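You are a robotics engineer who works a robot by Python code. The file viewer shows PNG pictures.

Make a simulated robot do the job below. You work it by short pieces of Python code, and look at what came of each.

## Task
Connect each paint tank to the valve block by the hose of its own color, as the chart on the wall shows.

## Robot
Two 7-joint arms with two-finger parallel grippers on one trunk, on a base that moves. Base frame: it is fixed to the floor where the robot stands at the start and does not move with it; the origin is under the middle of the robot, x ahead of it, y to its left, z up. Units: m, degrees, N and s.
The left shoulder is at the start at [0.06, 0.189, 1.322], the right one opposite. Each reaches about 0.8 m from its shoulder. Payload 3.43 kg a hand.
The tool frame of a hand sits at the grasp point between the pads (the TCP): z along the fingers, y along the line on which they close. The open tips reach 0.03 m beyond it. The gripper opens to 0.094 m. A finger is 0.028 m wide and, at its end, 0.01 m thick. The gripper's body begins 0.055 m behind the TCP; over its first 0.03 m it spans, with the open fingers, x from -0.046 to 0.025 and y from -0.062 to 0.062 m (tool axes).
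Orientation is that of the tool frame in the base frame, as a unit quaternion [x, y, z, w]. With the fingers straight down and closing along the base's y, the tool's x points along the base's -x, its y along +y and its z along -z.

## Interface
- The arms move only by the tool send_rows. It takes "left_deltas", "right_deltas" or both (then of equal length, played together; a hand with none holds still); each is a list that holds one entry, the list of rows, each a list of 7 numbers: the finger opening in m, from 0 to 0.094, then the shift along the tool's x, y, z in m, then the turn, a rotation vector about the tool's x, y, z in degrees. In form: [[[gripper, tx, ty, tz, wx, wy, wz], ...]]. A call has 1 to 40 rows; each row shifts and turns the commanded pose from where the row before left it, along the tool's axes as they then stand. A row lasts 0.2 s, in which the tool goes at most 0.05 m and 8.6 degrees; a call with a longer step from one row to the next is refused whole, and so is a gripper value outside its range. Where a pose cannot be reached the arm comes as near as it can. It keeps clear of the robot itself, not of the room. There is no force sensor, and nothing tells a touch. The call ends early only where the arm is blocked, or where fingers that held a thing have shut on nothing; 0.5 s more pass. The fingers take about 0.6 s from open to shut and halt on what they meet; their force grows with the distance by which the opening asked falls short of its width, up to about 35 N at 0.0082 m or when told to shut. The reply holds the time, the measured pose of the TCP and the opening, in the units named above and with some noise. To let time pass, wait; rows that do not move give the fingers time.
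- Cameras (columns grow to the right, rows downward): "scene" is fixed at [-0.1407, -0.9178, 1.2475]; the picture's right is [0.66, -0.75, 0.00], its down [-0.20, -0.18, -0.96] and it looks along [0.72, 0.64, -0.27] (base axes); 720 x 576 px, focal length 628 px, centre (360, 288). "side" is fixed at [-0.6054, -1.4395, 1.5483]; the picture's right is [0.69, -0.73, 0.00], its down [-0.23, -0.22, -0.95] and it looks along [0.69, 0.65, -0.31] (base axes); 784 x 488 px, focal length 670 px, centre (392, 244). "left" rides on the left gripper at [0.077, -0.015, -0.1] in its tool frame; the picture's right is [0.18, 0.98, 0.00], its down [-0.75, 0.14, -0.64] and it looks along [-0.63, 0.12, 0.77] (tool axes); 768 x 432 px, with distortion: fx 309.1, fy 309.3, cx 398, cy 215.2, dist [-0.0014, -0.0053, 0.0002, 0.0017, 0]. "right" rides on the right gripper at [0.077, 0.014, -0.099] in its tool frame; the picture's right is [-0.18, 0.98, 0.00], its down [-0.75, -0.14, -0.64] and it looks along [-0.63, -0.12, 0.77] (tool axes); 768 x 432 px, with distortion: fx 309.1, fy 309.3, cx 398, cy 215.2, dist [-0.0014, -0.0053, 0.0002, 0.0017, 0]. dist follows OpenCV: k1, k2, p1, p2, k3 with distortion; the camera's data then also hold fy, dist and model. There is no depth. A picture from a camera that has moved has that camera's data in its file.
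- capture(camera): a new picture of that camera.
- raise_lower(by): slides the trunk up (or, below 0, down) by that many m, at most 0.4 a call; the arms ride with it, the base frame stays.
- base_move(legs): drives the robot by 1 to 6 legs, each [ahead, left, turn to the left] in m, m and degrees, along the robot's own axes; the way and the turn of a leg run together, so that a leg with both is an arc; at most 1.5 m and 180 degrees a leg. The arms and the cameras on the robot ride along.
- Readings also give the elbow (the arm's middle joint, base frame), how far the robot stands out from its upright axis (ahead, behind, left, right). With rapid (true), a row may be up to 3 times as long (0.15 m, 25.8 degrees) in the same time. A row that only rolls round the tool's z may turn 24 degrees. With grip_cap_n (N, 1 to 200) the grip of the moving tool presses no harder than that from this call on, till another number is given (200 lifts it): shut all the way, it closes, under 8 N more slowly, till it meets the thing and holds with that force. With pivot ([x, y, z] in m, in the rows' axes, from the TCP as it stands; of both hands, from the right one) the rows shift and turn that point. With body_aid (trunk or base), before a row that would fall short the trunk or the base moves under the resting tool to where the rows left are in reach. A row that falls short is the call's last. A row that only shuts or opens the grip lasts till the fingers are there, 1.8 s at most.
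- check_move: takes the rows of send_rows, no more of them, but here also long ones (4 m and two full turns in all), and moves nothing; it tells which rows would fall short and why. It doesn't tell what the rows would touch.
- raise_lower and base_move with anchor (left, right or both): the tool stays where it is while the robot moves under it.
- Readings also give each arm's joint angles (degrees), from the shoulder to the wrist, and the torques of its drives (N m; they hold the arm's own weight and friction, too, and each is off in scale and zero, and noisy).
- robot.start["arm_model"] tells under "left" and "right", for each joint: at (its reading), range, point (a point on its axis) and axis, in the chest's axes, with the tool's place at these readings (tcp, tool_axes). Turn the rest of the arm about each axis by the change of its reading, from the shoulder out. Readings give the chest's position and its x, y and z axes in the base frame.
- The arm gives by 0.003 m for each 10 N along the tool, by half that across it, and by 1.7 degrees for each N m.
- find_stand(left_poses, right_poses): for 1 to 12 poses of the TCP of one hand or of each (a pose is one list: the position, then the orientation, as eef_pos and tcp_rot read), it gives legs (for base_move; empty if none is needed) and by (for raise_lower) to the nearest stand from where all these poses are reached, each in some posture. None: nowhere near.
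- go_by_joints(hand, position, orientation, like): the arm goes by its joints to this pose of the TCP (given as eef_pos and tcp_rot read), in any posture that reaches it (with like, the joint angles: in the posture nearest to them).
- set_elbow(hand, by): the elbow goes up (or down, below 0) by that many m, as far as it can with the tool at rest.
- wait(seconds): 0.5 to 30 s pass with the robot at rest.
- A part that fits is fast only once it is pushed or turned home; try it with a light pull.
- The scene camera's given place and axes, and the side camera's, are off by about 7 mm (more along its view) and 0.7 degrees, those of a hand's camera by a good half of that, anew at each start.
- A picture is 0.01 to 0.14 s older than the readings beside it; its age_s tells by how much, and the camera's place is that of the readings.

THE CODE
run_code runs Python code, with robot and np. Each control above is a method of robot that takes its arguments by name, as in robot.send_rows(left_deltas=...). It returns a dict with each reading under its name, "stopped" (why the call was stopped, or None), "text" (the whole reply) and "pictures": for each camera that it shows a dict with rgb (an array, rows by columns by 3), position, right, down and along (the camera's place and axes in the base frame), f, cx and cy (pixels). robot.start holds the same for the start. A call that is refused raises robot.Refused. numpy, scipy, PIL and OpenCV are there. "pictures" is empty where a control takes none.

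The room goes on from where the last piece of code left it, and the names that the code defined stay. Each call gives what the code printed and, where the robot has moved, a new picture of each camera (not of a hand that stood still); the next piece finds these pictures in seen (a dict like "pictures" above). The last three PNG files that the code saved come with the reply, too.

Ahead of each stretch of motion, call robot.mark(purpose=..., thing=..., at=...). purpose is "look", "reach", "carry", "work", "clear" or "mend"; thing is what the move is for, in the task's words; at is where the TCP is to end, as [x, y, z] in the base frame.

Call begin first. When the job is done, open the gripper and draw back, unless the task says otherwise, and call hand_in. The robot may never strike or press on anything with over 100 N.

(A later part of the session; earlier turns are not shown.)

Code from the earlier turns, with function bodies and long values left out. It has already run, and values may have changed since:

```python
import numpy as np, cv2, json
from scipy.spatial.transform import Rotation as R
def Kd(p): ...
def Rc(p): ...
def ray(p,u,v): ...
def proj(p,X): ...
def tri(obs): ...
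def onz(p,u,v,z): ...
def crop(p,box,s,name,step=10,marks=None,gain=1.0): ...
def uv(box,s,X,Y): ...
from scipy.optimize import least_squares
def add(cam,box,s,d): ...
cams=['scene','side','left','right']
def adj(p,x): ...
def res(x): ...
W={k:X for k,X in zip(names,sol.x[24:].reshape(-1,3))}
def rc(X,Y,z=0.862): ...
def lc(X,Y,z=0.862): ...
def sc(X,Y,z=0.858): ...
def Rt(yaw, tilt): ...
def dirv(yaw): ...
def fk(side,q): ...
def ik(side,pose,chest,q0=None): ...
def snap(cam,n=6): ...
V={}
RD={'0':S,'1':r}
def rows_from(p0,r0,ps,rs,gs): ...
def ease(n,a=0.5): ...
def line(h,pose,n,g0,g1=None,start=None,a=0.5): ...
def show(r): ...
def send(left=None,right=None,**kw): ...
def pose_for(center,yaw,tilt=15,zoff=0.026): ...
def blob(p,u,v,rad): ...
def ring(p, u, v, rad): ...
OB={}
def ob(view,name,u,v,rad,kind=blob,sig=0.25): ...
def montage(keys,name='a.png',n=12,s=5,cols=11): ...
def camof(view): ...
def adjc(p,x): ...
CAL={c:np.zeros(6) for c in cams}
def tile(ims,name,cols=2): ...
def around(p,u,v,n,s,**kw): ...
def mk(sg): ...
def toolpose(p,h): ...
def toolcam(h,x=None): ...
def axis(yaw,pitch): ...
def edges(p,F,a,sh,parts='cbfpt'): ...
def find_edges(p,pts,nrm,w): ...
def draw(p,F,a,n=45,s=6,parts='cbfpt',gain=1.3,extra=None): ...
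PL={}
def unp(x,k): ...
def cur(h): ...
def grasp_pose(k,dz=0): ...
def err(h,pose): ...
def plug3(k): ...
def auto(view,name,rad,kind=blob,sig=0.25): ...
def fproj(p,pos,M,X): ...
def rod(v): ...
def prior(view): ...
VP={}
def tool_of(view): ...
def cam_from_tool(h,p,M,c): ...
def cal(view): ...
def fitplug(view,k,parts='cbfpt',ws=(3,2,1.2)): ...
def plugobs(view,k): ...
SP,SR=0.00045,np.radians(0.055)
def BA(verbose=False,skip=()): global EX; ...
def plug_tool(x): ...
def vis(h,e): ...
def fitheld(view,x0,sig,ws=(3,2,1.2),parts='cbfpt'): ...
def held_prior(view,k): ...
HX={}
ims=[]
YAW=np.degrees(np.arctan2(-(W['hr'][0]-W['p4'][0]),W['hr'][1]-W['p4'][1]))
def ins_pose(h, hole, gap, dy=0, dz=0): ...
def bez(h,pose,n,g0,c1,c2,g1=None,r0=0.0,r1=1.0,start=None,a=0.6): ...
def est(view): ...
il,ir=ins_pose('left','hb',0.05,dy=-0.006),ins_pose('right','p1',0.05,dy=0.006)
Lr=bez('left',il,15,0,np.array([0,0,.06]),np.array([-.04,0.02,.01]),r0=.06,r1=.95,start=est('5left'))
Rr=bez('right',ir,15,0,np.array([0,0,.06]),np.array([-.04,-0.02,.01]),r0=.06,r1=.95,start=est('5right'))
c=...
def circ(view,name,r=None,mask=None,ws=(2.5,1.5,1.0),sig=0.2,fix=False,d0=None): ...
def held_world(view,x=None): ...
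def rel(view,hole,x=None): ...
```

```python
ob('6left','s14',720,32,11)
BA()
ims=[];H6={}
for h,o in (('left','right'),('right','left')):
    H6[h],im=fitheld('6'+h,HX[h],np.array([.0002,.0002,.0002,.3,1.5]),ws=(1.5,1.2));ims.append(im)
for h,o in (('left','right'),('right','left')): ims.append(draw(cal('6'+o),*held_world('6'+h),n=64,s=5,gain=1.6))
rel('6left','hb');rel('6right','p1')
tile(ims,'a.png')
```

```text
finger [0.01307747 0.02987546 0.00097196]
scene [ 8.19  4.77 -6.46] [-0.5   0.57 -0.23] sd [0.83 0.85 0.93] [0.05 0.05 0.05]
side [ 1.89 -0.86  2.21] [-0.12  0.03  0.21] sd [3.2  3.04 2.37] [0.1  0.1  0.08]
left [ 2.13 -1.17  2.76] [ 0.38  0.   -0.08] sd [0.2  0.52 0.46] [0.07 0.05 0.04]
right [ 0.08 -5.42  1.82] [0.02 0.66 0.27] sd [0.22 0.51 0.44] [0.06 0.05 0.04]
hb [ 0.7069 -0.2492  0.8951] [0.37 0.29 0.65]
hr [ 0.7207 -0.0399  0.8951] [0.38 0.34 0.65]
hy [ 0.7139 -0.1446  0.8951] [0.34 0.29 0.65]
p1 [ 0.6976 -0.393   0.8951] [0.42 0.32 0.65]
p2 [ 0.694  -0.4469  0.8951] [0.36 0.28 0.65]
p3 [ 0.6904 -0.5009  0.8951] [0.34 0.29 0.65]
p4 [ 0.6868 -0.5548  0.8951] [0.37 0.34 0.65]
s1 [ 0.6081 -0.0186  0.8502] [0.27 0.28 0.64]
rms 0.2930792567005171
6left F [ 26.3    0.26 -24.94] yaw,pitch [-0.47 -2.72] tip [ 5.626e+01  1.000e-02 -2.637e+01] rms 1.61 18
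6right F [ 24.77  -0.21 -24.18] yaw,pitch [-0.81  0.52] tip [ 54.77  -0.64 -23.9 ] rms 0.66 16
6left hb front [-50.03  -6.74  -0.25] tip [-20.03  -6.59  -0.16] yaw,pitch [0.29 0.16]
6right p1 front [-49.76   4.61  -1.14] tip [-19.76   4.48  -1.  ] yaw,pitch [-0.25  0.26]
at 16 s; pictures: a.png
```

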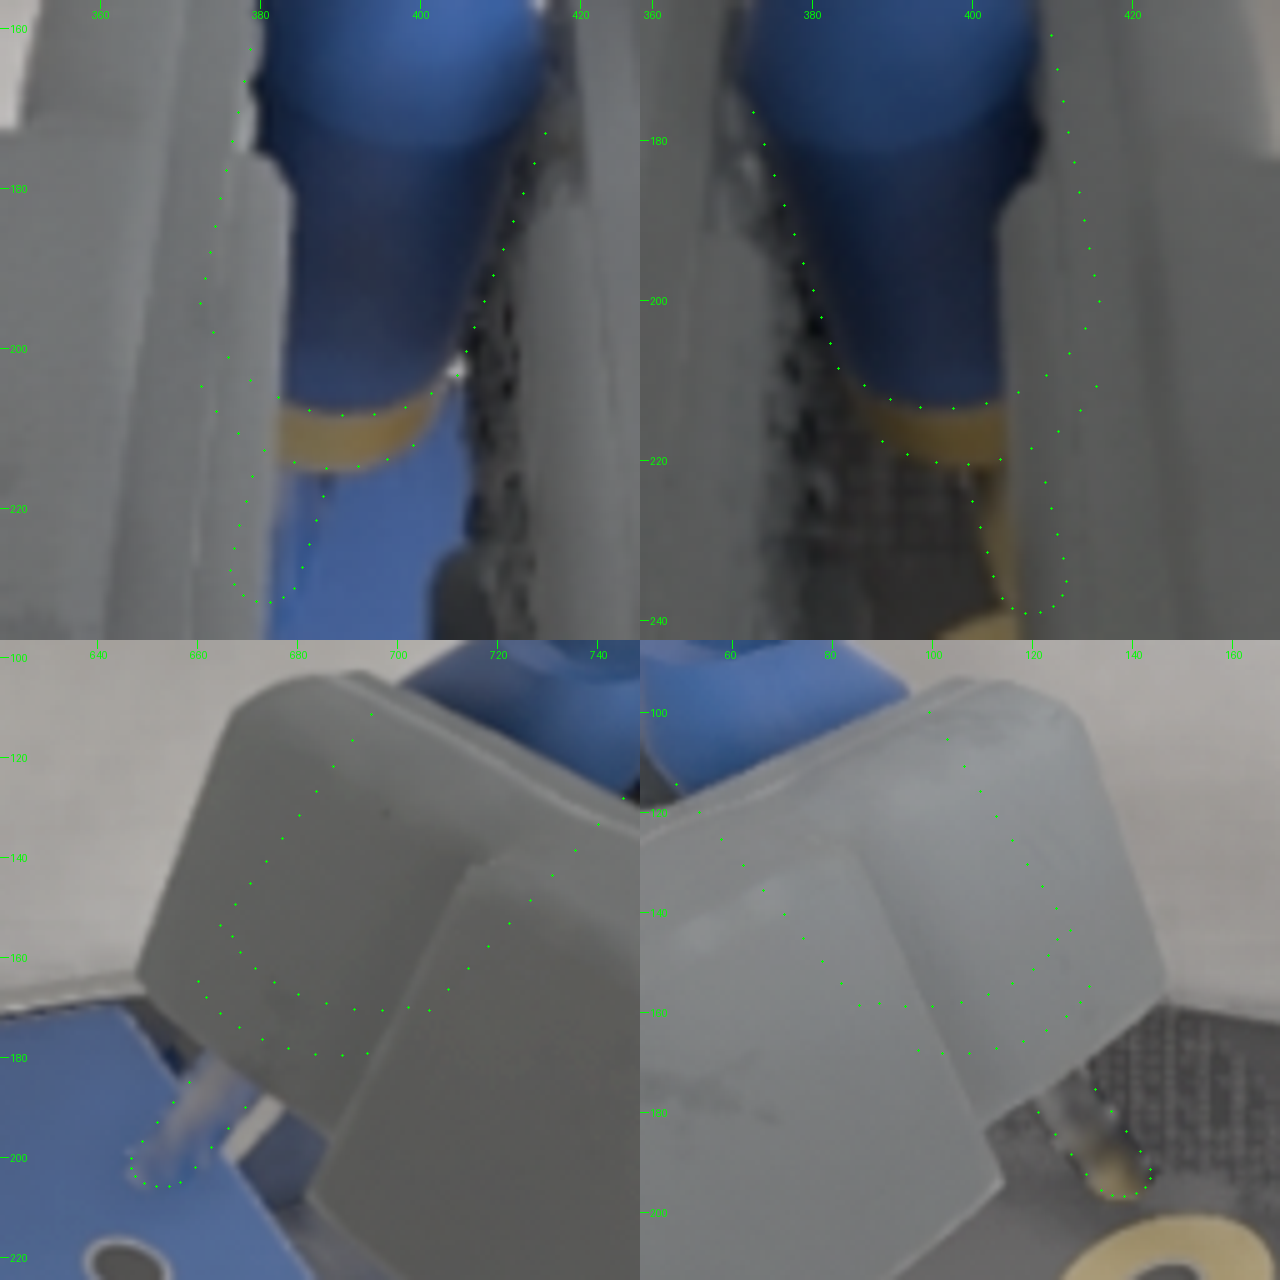

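```python
YAW=np.degrees(np.arctan2(-(W['hr'][0]-W['p4'][0]),W['hr'][1]-W['p4'][1])); DI=dirv(YAW); print(YAW)
for k in PL:
    A,B=W['c'+k+'A'],W['c'+k+'B']; PL[k]=np.r_[(A+B)[:2]/2,np.degrees(np.arctan2(*(A-B)[[1,0]]))]
for h,k in (('left','bL'),('right','bR')):
    HX[h],im=fitheld('5'+h,held_prior('5'+h,k),np.array([.0004,.0005,.0003,.5,.7]))
il,ir=ins_pose('left','hb',0.034),ins_pose('right','p1',0.034)
def keeprot(view,hole,gap):
    # same orientation, tip on the axis
    p,q=est(view); F,a=held_world(view); return list(p+(W[hole]-(gap-.03)*DI)-(F+.03*a))+list(q.as_quat())
il,ir=keeprot('6left','hb',.034),keeprot('6right','p1',.034)
robot.mark(purpose='carry',thing='blue hose: one end to the blue tank, one to valve port 1',at=[float(a) for a in ir[:3]])
RD['7']=send(bez('left',il,4,0,np.zeros(3),-0.008*DI,start=est('6left')),bez('right',ir,4,0,np.zeros(3),-0.008*DI,start=est('6right')))
for c in ('left','right'): V['7'+c]=snap(c)
def locate(view):
    h=camof(view); l=[k for k in OB if k[0]==view and k[1] in W]; o=np.array([OB[k] for k in l]); X=np.array([W[k[1]] for k in l]); p,M=prior(view)
    s=least_squares(lambda d:np.r_[((fproj(V[view],*cam_from_tool(h,p+d[:3],rod(d[3:])@M,CAL[h]),X)-o[:,:2])/o[:,2:]).ravel(),d[:3]/SP,d[3:]/SR],np.zeros(6),x_scale=.001,loss='soft_l1',f_scale=2)
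    VP[view]=s.x; print(view,'shift',np.round(s.x[:3]*1000,2),np.round(np.degrees(s.x[3:]),2),'res',dict(zip([k[1] for k in l],np.round(s.fun[:-6].reshape(-1,2)*o[:,2:],2).tolist())))
for n in ('hy','hr'): circ('7left',n)
circ('7left','p1',r=.0111,mask=lambda e:e[:,1]>205,fix=True)
auto('7left','s7',13);auto('7left','s13',5);auto('7left','s12',5)
for n in ('p3','p4'): circ('7right',n,r=.0111)
locate('7left');locate('7right');rel('7left','hb');rel('7right','p1')
tile([draw(cal('7'+o),*held_world('7'+h),n=64,s=6,gain=1.6,extra=W[k]) for h,o,k in (('left','right','hb'),('right','left','p1'))],'a.png')
```

```text
-3.7697767991531976
prior [ 26.59   0.24 -25.22] [0.26 0.03]
5left F [ 26.91   0.19 -24.83] yaw,pitch [-0.52  0.3 ] tip [ 56.91  -0.08 -24.67] rms 1.31 18
prior [ 2.470e+01 -1.000e-02 -2.444e+01] [-0.01  0.07]
5right F [ 24.9   -0.07 -24.27] yaw,pitch [-0.34  0.1 ] tip [ 54.9   -0.25 -24.22] rms 1.08 16
t 17.1 stopped None
left [0.6464, -0.2462, 0.9206] [0.025, 0.991, -0.006, 0.129] 0.0152 [-20.1, 53.8, 13.4, 62.7, -7.1, 35.9, 22.6] [-2.04, -19.96, -10.81, -4.8, -0.2, -0.15, -0.02]
right [0.6397, -0.3867, 0.9201] [0.033, 0.991, -0.004, 0.132] 0.0156 [-6.8, 49.7, 9.6, 78.8, -6.1, 26.9, 15.5] [-1.01, -12.94, -8.44, -5.71, -0.12, -0.42, 0.02]
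chest [0.0466, -0.2516, 1.1443] [0.631, 0.243, 0.272, 0.262]
7left hy [0.25 1.07 3.68] 0.09
7left hr [0.47 1.08 3.32] 0.12
7left p1 [-0.94  0.88 11.1 ] 0.07
7left s7 [0.43 0.66]
7left s13 [0.28 0.83]
7left s12 [-0.51  0.73]
7right p3 [ 2.39  0.27 11.08] 0.13
7right p4 [ 2.35  0.28 11.08] 0.12
7left shift [ 0.1  -0.   -0.73] [-0.    0.02  0.02] res {'hy': [-0.0, -0.05], 'hr': [0.02, -0.05], 'p1': [-0.02, -0.0], 's7': [-0.1, 0.11], 's13': [0.06, 0.01], 's12': [0.11, -0.09]}
7right shift [-0.72 -1.06 -0.01] [-0.    0.   -0.03] res {'p3': [-0.12, -0.0], 'p4': [0.02, -0.02]}
7left hb front [-34.07   0.26  -0.24] tip [-4.07  0.46 -0.18] yaw,pitch [0.38 0.12]
7right p1 front [-33.7    0.7    0.74] tip [-3.7   0.53  0.91] yaw,pitch [-0.32  0.31]
at 17 s; pictures: scene, right, left, side, a.png
```

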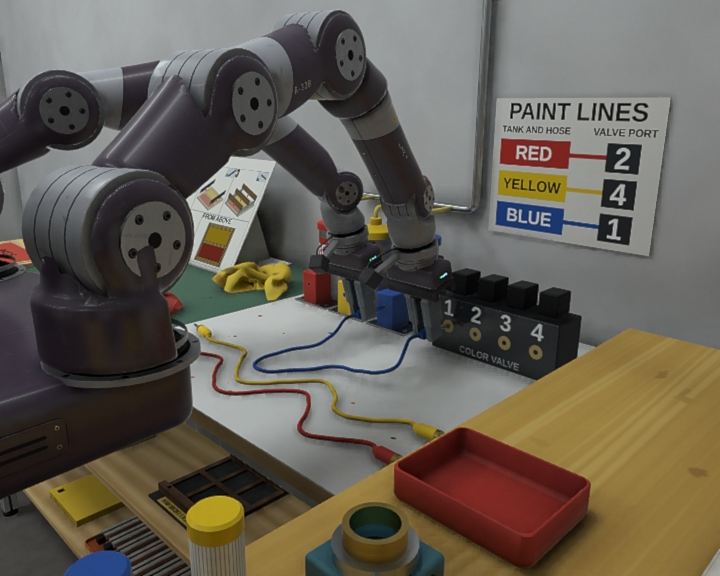

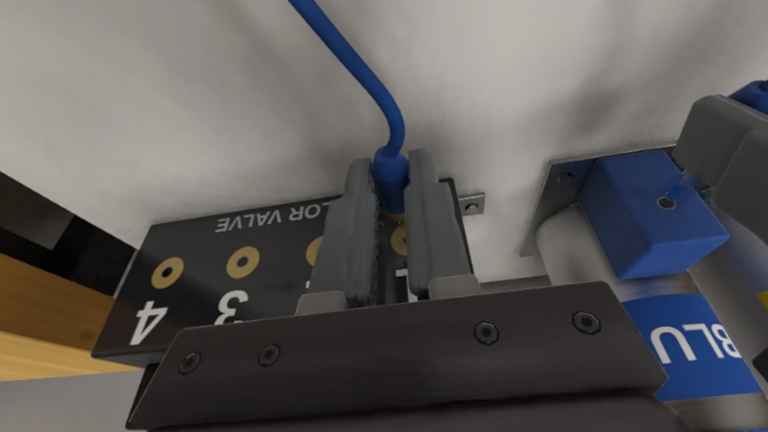

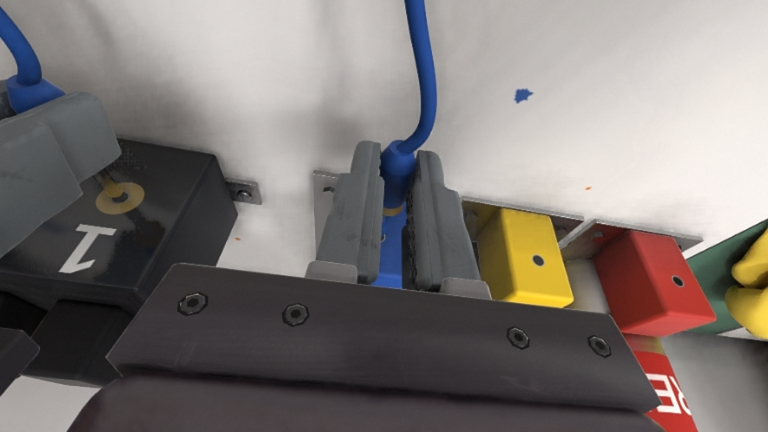

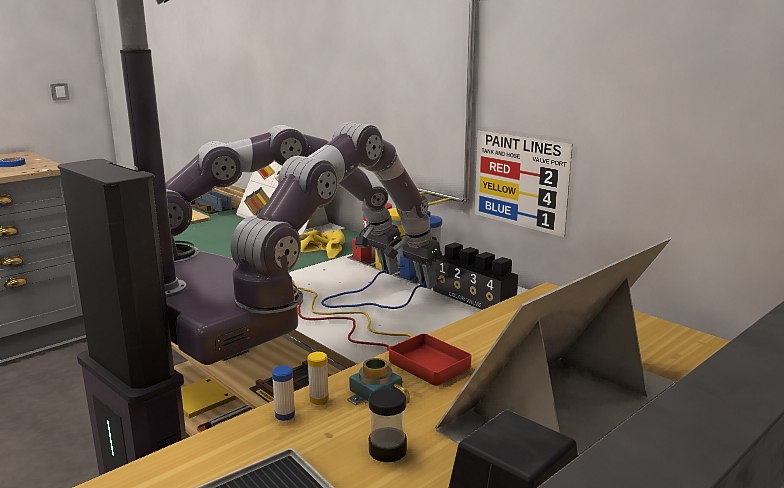

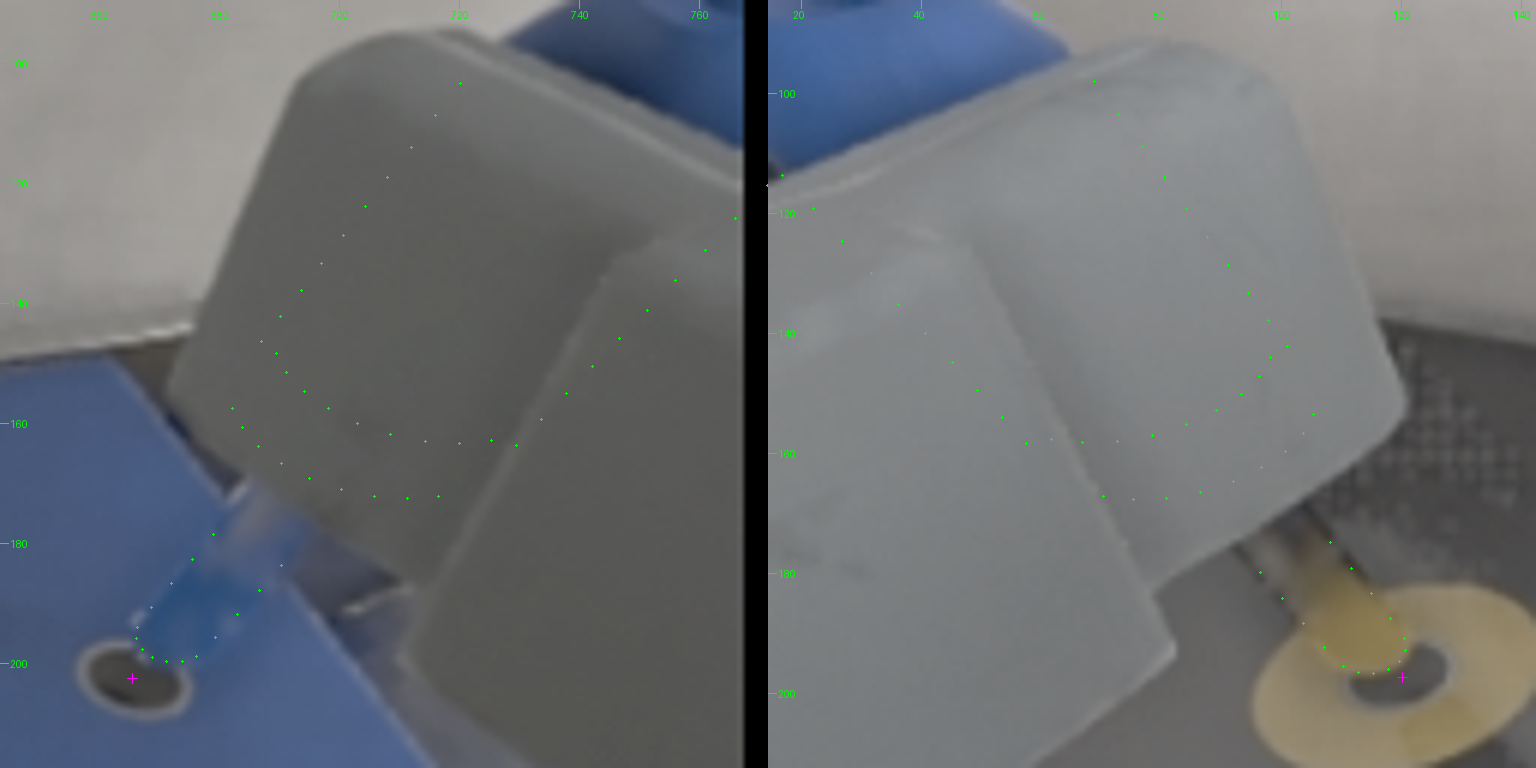

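```python
def shift(view,steps,g=0.0):
    p,M=tool_of(view); Q=R.from_euler('z',YAW,degrees=True)
    return [[g]+[float(a) for a in M.T@Q.apply(np.array(s)/1000.)]+[0.,0.,0.] for s in steps]
robot.mark(purpose='work',thing='push the blue plugs into the blue tank and valve port 1',at=[float(a) for a in ins_pose('right','p1',0)[:3]])
RD['8']=send(shift('7left',[(2,-.3,.1),(3,0,0),(3,0,0),(3,0,0)]),shift('7right',[(2,-.4,-.7),(3,0,0),(3,0,0),(2.7,0,0)]))
def look(n,L,Rr_,hl,hr):
    for h,l,hole in (('left',L,hl),('right',Rr_,hr)):
        if not l: continue
        v=n+h; V[v]=snap(h)
        for f in l:
            if f[0]=='h': circ(v,f)
            elif f[0]=='p': circ(v,f,r=.0111,ws=(3,1.5,1))
            else: auto(v,f,dict(s7=14,s14=12,s1=12).get(f,5))
        locate(v); rel(v,hole)
look('8',['hy','hr','s7','s13','s12'],['p3','p4'],'hb','p1')
def chk(n,hs=('left','right')):
    ims=[]
    for h in hs:
        p=toolcam(h);p['rgb']=V[n+h]['rgb'];ims.append(draw(p,*plug_tool(HX[h]),n=64,s=6,gain=1.6))
    return ims
tile(chk('8')+[draw(cal('8'+o),*held_world('8'+h),n=64,s=6,gain=1.6,extra=W[k]) for h,o,k in (('left','right','hb'),('right','left','p1'))],'a.png')
```

```text
t 18.2 stopped None
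left [0.6574, -0.2461, 0.9191] [0.025, 0.991, -0.006, 0.129] 0.0152 [-19.8, 56.5, 11.8, 59.5, -6.6, 38.0, 21.7] [-1.5, -20.25, -10.95, -4.84, -0.08, -0.18, -0.07]
right [0.651, -0.3888, 0.9186] [0.033, 0.99, -0.005, 0.134] 0.0156 [-6.5, 51.9, 8.6, 75.9, -5.8, 28.6, 15.0] [-0.99, -12.87, -8.46, -5.94, -0.06, -0.44, 0.0]
chest [0.0462, -0.2518, 1.1443] [0.642, 0.243, 0.272, 0.262]
8left hy [0.04 0.48 3.68] 0.1
8left hr [-0.31  0.36  3.31] 0.11
8left s7 [0.13 1.23]
8left s13 [-0.17  0.7 ]
8left s12 [0.59 0.41]
8left shift [-0.55 -0.32 -0.  ] [0. 0. 0.] res {'hy': [-0.01, 0.01], 'hr': [0.01, 0.04], 's7': [-0.05, -0.03], 's13': [0.07, -0.06], 's12': [-0.06, -0.03]}
8left hb front [-23.63   0.15  -0.36] tip [ 6.37  0.35 -0.3 ] yaw,pitch [0.39 0.13]
8right p3 [ 1.86  0.   11.05] 0.11
8right p4 [ 1.98 -0.06 11.07] 0.1
8right shift [-0.58 -0.72  0.17] [-0.01  0.   -0.02] res {'p3': [-0.06, -0.02], 'p4': [-0.02, 0.02]}
8right p1 front [-23.08   0.05  -0.46] tip [ 6.91 -0.17 -0.27] yaw,pitch [-0.42  0.38]
at 18 s; pictures: scene, right, left, side, a.png
```

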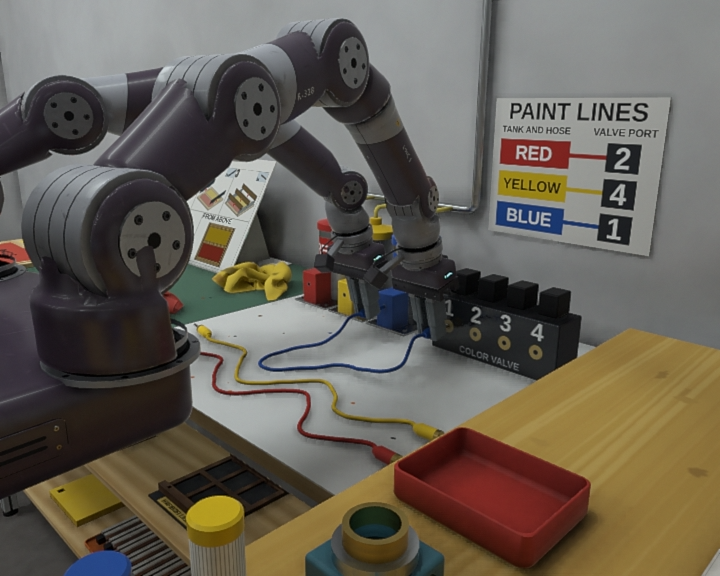

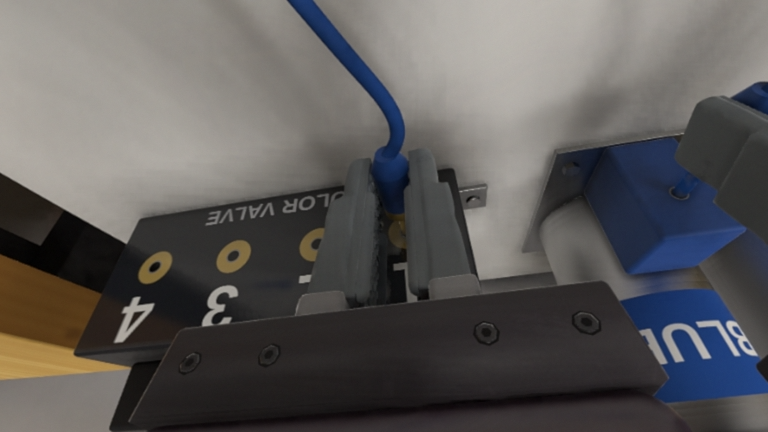

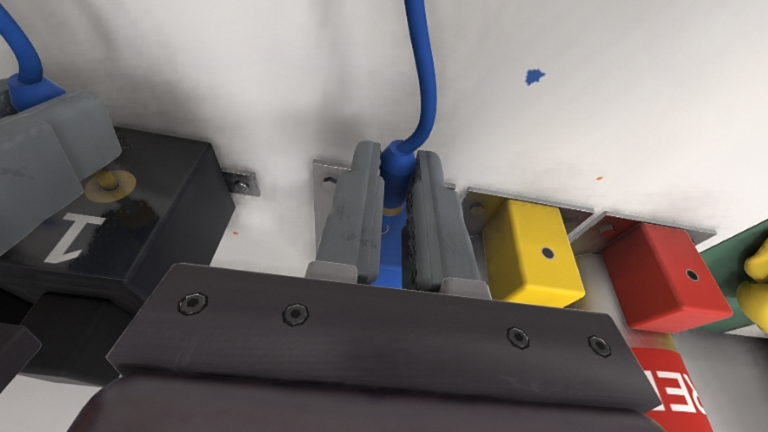

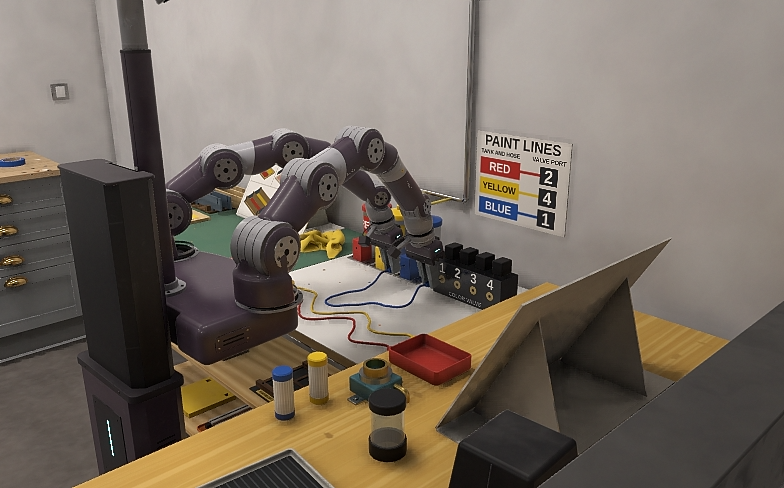

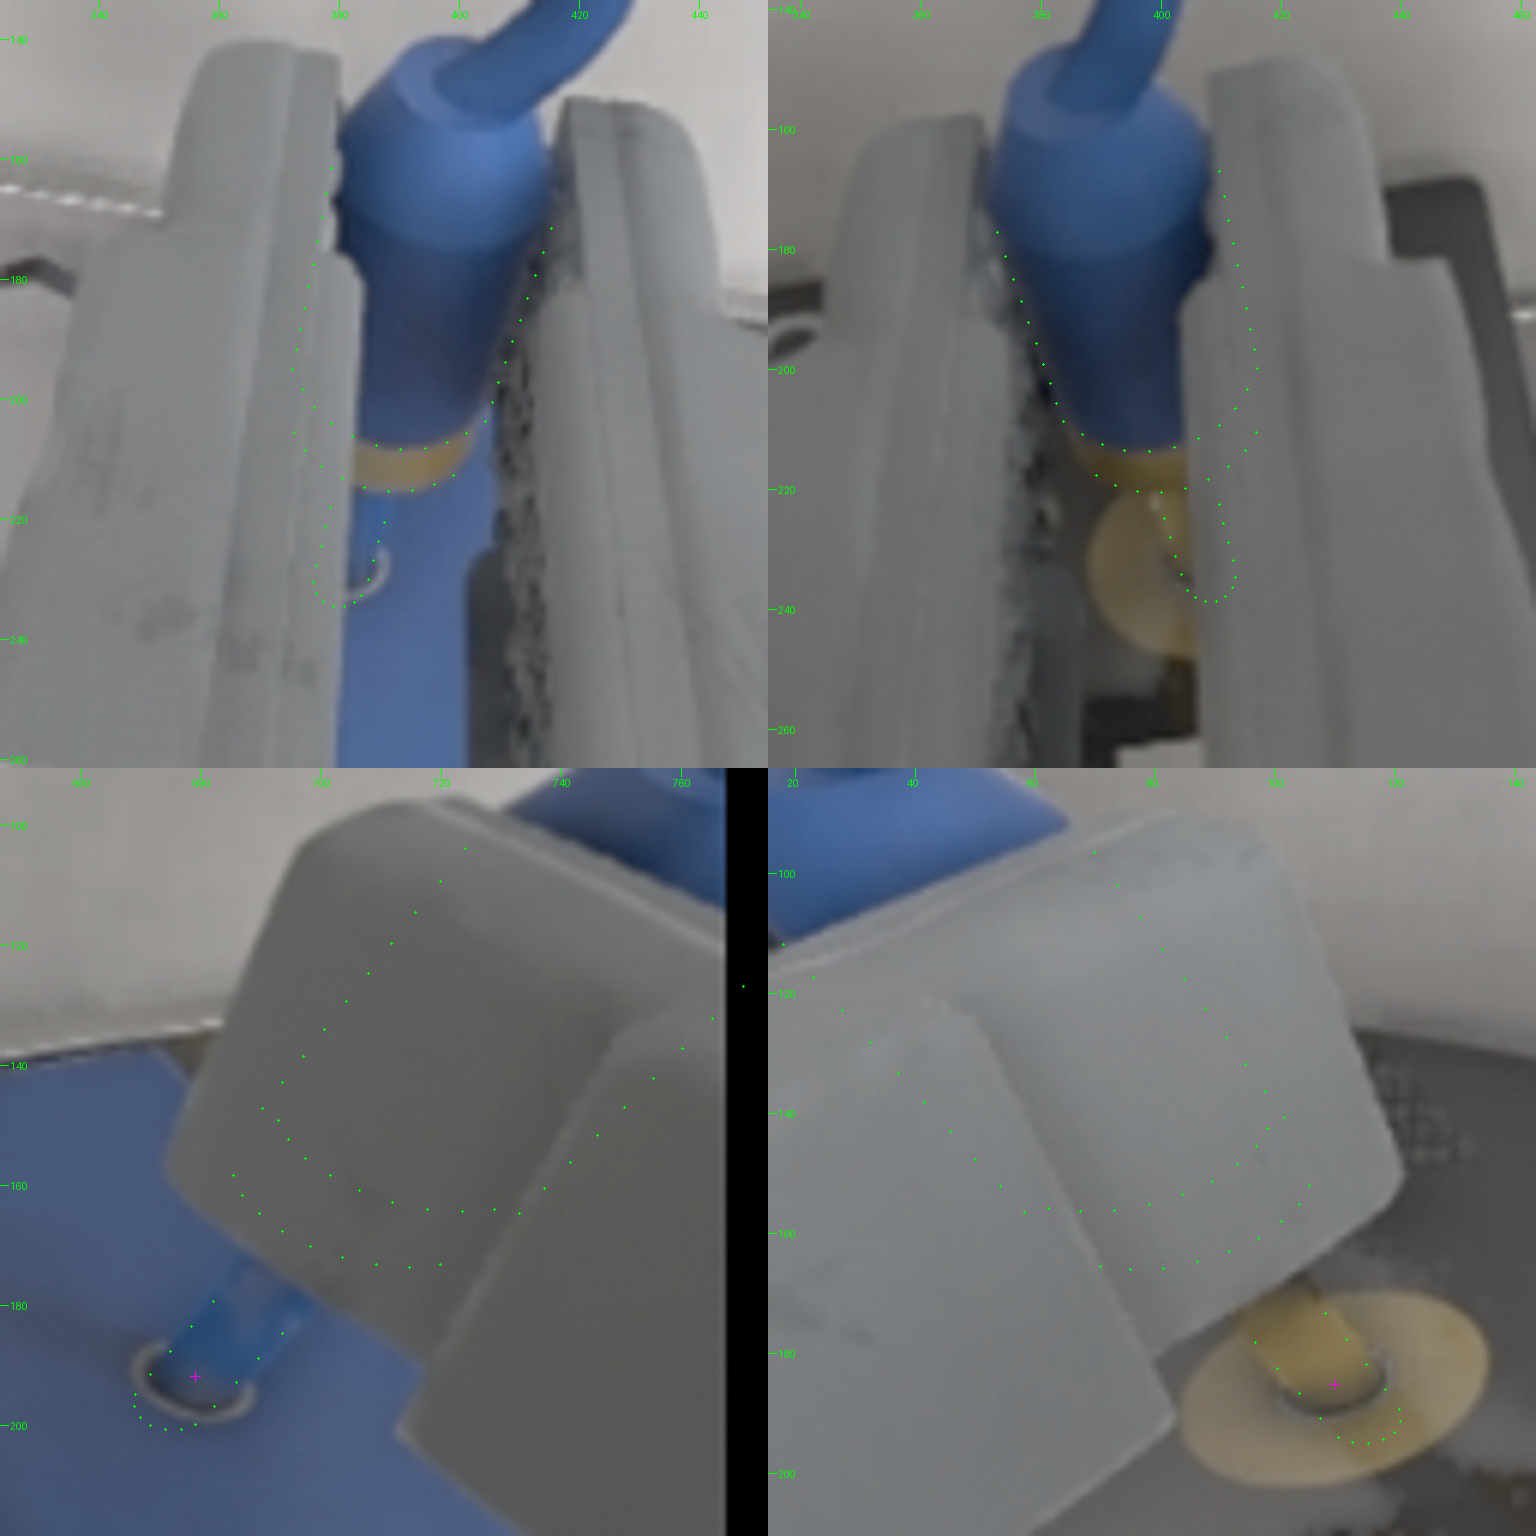

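```python
RD['9']=send(shift('8left',[(5,0,0),(5,0,0),(5,0,0),(4,0,0),(3,0,0),(2,0,0),(1.2,0,0)]),shift('8right',[(5,0,0),(5,0,0),(5,0,0),(4,0,0),(3,0,0),(1.6,0,0),(1,0,0)]))
look('9',['hy','hr','s7','s13'],['p2','p3','p4'],'hb','p1')
def force(n,n0,h):
    r=RD[n];q=r[h+'_joint angles'];dt=np.array(r[h+'_joint torques'])-RD[n0][h+'_joint torques']
    F,_=plug_tool(HX[h]);J=[]
    f=lambda q:(lambda a:a[0]+a[1]@F)(fk(h,q))
    J=np.array([(f(np.array(q)+np.eye(7)[i]*.01)-f(q))/np.radians(.01) for i in range(7)])
    print(h,'push N',np.linalg.lstsq(J,dt,rcond=None)[0].round(1),'wrist only',round(dt[5]/(J[5]@DI),1))
force('9','8','left');force('9','8','right')
tile(chk('9'),'a.png')
```

```text
t 19.9 stopped None
left [0.6774, -0.2466, 0.9201] [0.025, 0.992, -0.005, 0.125] 0.0152 [-19.1, 64.0, 7.2, 50.3, -5.3, 44.8, 19.5] [-0.39, -22.32, -13.72, -7.79, -0.64, -2.01, 0.05]
right [0.6697, -0.3905, 0.9191] [0.029, 0.991, -0.004, 0.128] 0.0156 [-5.9, 57.3, 5.7, 68.4, -4.3, 34.1, 12.4] [-0.01, -14.46, -11.08, -10.21, -0.43, -2.0, 0.0]
chest [0.0446, -0.2511, 1.1437] [0.663, 0.243, 0.272, 0.261]
9left hy [ 0.21 -1.51  3.64] 0.09
9left hr [-0.15 -1.7   3.36] 0.14
9left s7 [ 0.19 -1.29]
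9left s13 [-0.1  -1.27]
9left shift [ 0.17 -0.26  0.83] [ 0.04 -0.01 -0.02] res {'hy': [-0.03, 0.01], 'hr': [-0.02, 0.13], 's7': [-0.04, -0.04], 's13': [0.09, -0.04]}
9left hb front [-3.    0.08 -0.08] tip [27.    0.23 -0.27] yaw,pitch [ 0.29 -0.35]
9right p2 [ 1.17 -0.63 11.1 ] 0.1
9right p3 [ 1.31 -0.62 11.06] 0.09
9right p4 [ 1.15 -0.57 11.12] 0.14
9right shift [-0.07 -0.61  0.31] [-0. -0. -0.] res {'p2': [-0.01, 0.03], 'p3': [-0.11, 0.02], 'p4': [0.06, -0.02]}
9right p1 front [-3.55 -0.02  0.05] tip [26.45  0.04 -0.05] yaw,pitch [ 0.12 -0.2 ]
left push N [ 8.9 -0.8 -0. ] wrist only 8.6
right push N [11.1 -0.8 -1.8] wrist only 7.2
at 20 s; pictures: scene, right, left, side, a.png
```

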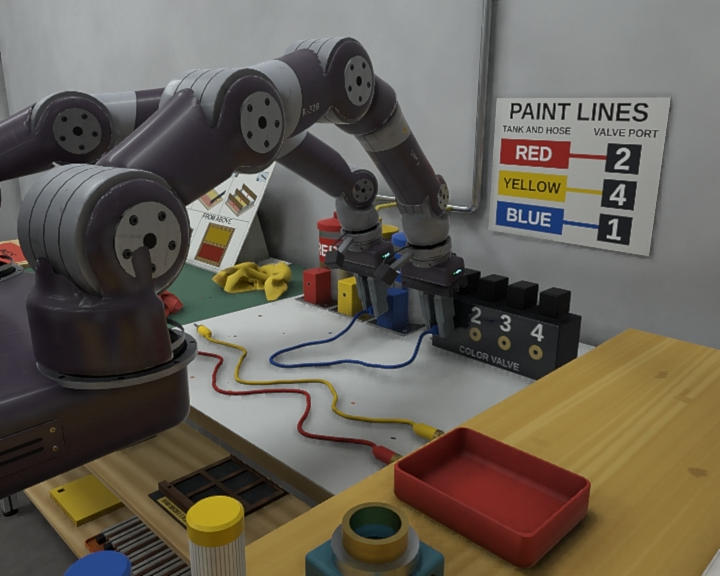

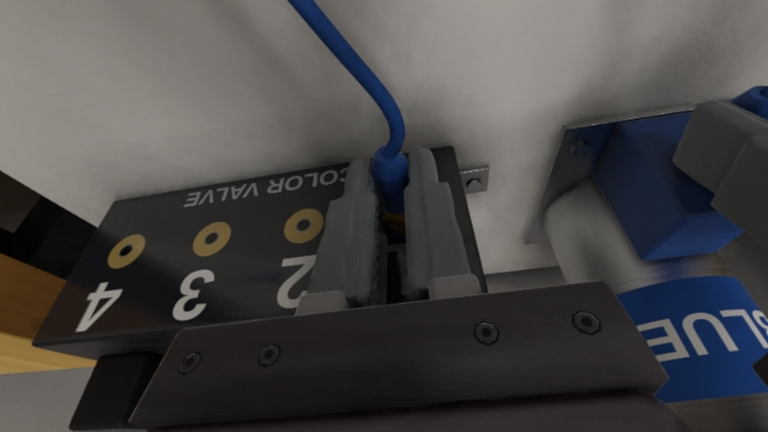

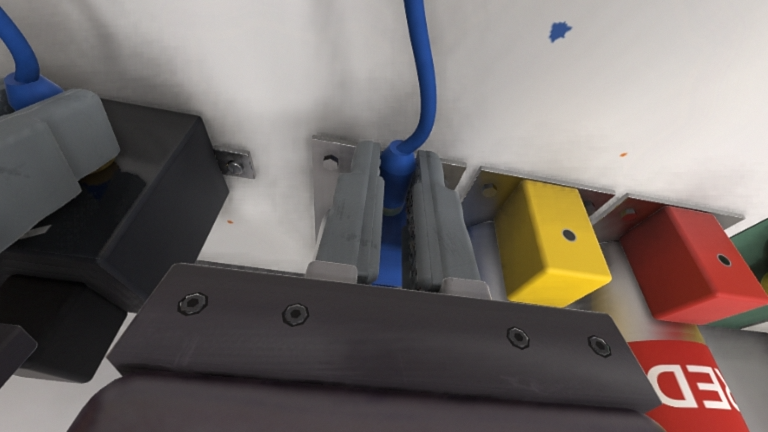

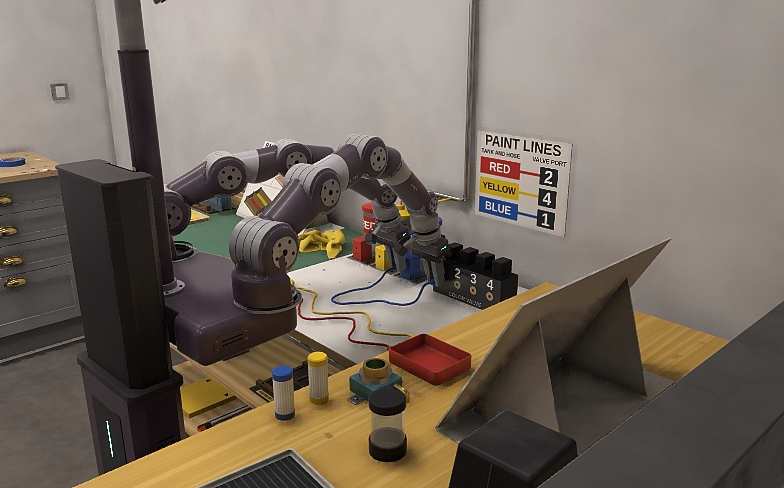

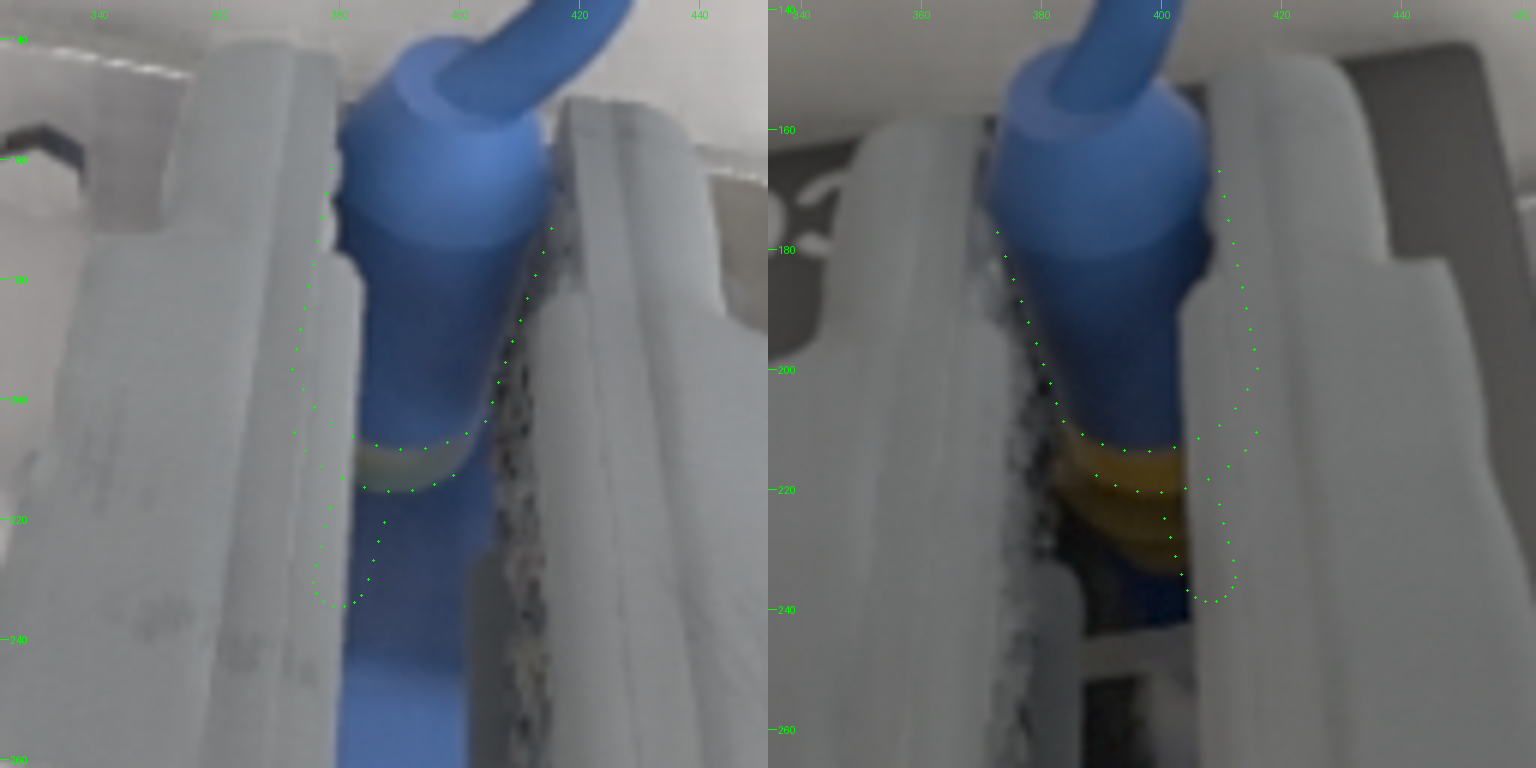

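```python
RD['10']=send(shift('9left',[(2,0,0)]*3),shift('9right',[(2.1,0,0)]*3))
look('10',['hy','hr','s7','s13'],['p2','p3','p4'],'hb','p1')
force('10','8','left');force('10','8','right')
tile(chk('10'),'a.png')
```

```text
t 20.7 stopped None
left [0.6808, -0.247, 0.9218] [0.027, 0.992, -0.006, 0.123] 0.0152 [-18.9, 65.8, 6.1, 48.3, -5.0, 46.4, 19.0] [0.63, -23.34, -15.35, -9.39, -0.69, -2.73, 0.01]
right [0.6736, -0.3905, 0.9188] [0.03, 0.992, -0.005, 0.126] 0.0156 [-5.9, 58.6, 5.1, 66.6, -4.2, 35.6, 12.4] [-1.56, -15.23, -12.31, -12.27, -0.19, -2.65, -0.12]
chest [0.0426, -0.2521, 1.1445] [0.667, 0.243, 0.271, 0.261]
10left hy [0.72 0.86 3.67] 0.09
10left hr [0.68 0.59 3.39] 0.14
10left s7 [0.97 0.82]
10left s13 [0.56 0.61]
10left shift [-0.12 -0.38 -0.37] [0.01 0.   0.  ] res {'hy': [-0.04, -0.13], 'hr': [-0.01, 0.07], 's7': [-0.06, -0.0], 's13': [0.1, 0.03]}
10left hb front [0.06 0.02 0.28] tip [30.05  0.13 -0.06] yaw,pitch [ 0.22 -0.65]
10right p2 [ 0.54  1.19 11.11] 0.1
10right p3 [ 0.75  1.12 11.07] 0.12
10right p4 [ 0.66  1.08 11.13] 0.1
10right shift [-0.52 -0.11 -0.4 ] [ 0.01  0.   -0.01] res {'p2': [0.04, -0.04], 'p3': [-0.11, -0.01], 'p4': [0.04, -0.0]}
10right p1 front [ 0.18 -0.07 -0.06] tip [30.17 -0.09 -0.26] yaw,pitch [-0.04 -0.37]
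left push N [13.6 -0.7  0.1] wrist only 12.0
right push N [15.9  2.2 -2.5] wrist only 10.2
at 21 s; pictures: scene, right, left, side, a.png
```

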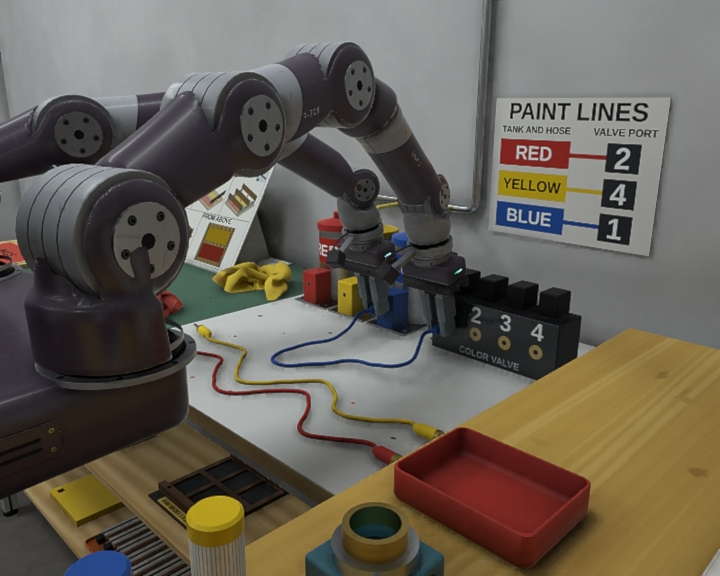

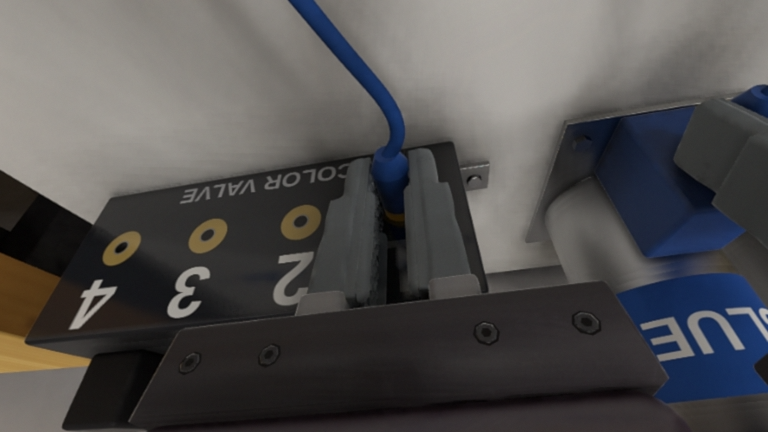

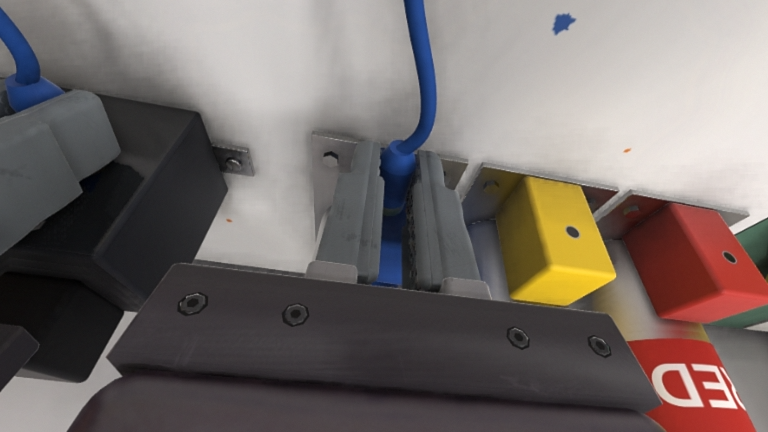

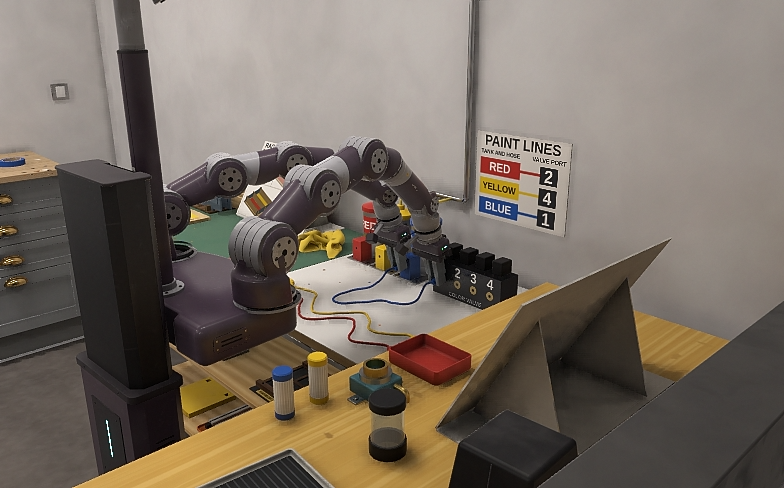

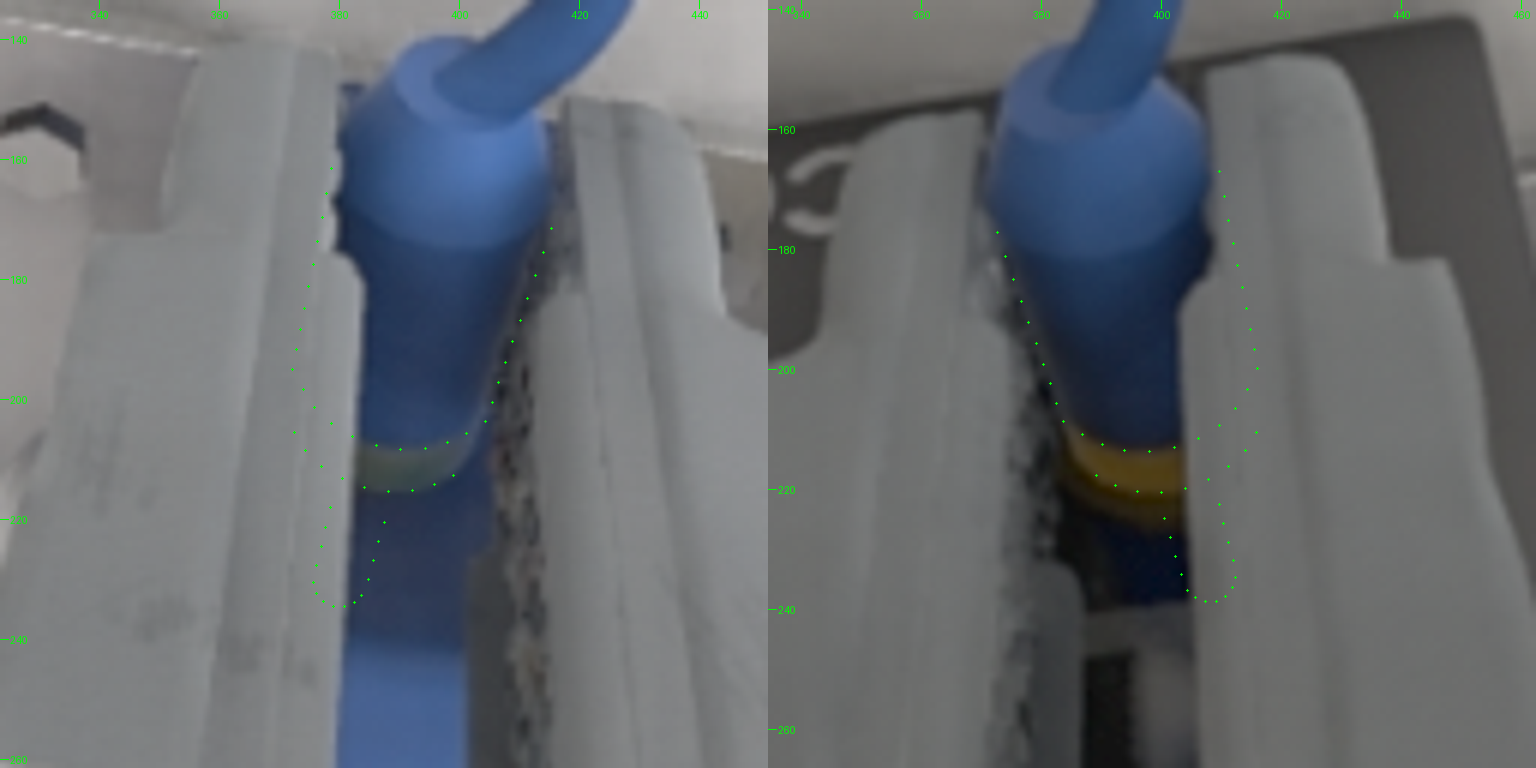

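```python
robot.mark(purpose='work',thing='light pull on the blue hose plugs',at=[float(a) for a in ins_pose('right','p1',0)[:3]])
RD['11']=send(shift('10left',[(-4,0,0),(-3.3,0,0),(-2,0,0)]),shift('10right',[(-4,0,0),(-3.5,0,0),(-2,0,0)]))
look('11',['hy','hr','s7','s13'],['p2','p3','p4'],'hb','p1')
force('11','8','left');force('11','8','right')
tile(chk('11'),'a.png')
V['11scene']=snap('scene');V['11side']=snap('side')
mk_=lambda v:proj(cal(v),np.array([plug3(k)[0]+t*plug3(k)[1] for k in ('yL','yR','rL','rR') for t in (0.03,0,-0.04)]))
tile([crop(V['0scene'],(160,290,480,480),4,None,marks=mk_('0scene'),step=20),crop(V['11scene'],(160,290,480,480),4,None,marks=mk_('11scene'),step=20)],'b.png',1)
```

```text
t 21.5 stopped None
left [0.6805, -0.2469, 0.9213] [0.026, 0.991, -0.005, 0.128] 0.0152 [-19.0, 62.9, 7.8, 51.5, -5.5, 43.5, 19.6] [-1.8, -19.57, -10.99, -5.33, -0.16, -0.3, 0.05]
right [0.6733, -0.3905, 0.9183] [0.029, 0.991, -0.005, 0.133] 0.0156 [-6.1, 56.5, 6.2, 69.2, -4.8, 33.0, 13.1] [-1.33, -13.69, -8.6, -5.24, 0.27, 0.35, -0.12]
chest [0.0491, -0.2542, 1.1435] [0.665, 0.243, 0.271, 0.262]
11left hy [1.07 0.94 3.67] 0.07
11left hr [1.54 1.18 3.41] 0.13
11left s7 [1.48 0.64]
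11left s13 [1.13 0.81]
11left shift [ 0.09 -0.36 -0.6 ] [-0.04  0.01 -0.01] res {'hy': [0.02, 0.07], 'hr': [-0.09, -0.09], 's7': [-0.04, -0.03], 's13': [0.11, -0.02]}
11left hb front [ 0.19  0.11 -0.42] tip [30.19  0.21 -0.42] yaw,pitch [0.2  0.01]
11right p2 [ 1.5   0.07 11.04] 0.1
11right p3 [ 2.21 -0.07 11.01] 0.12
11right p4 [ 2.63 -0.14 11.05] 0.12
11right shift [-0.91 -0.34  0.47] [-0.02  0.   -0.03] res {'p2': [0.1, -0.03], 'p3': [-0.09, 0.02], 'p4': [-0.06, 0.02]}
11right p1 front [-0.02 -0.01 -0.18] tip [ 2.998e+01 -3.000e-02  1.000e-02] yaw,pitch [-0.03  0.35]
left push N [ 2.3 -1.1 -1.8] wrist only 0.6
right push N [-4.6  0.3  3.4] wrist only -3.7
at 22 s; pictures: scene, side, a.png, b.png
```

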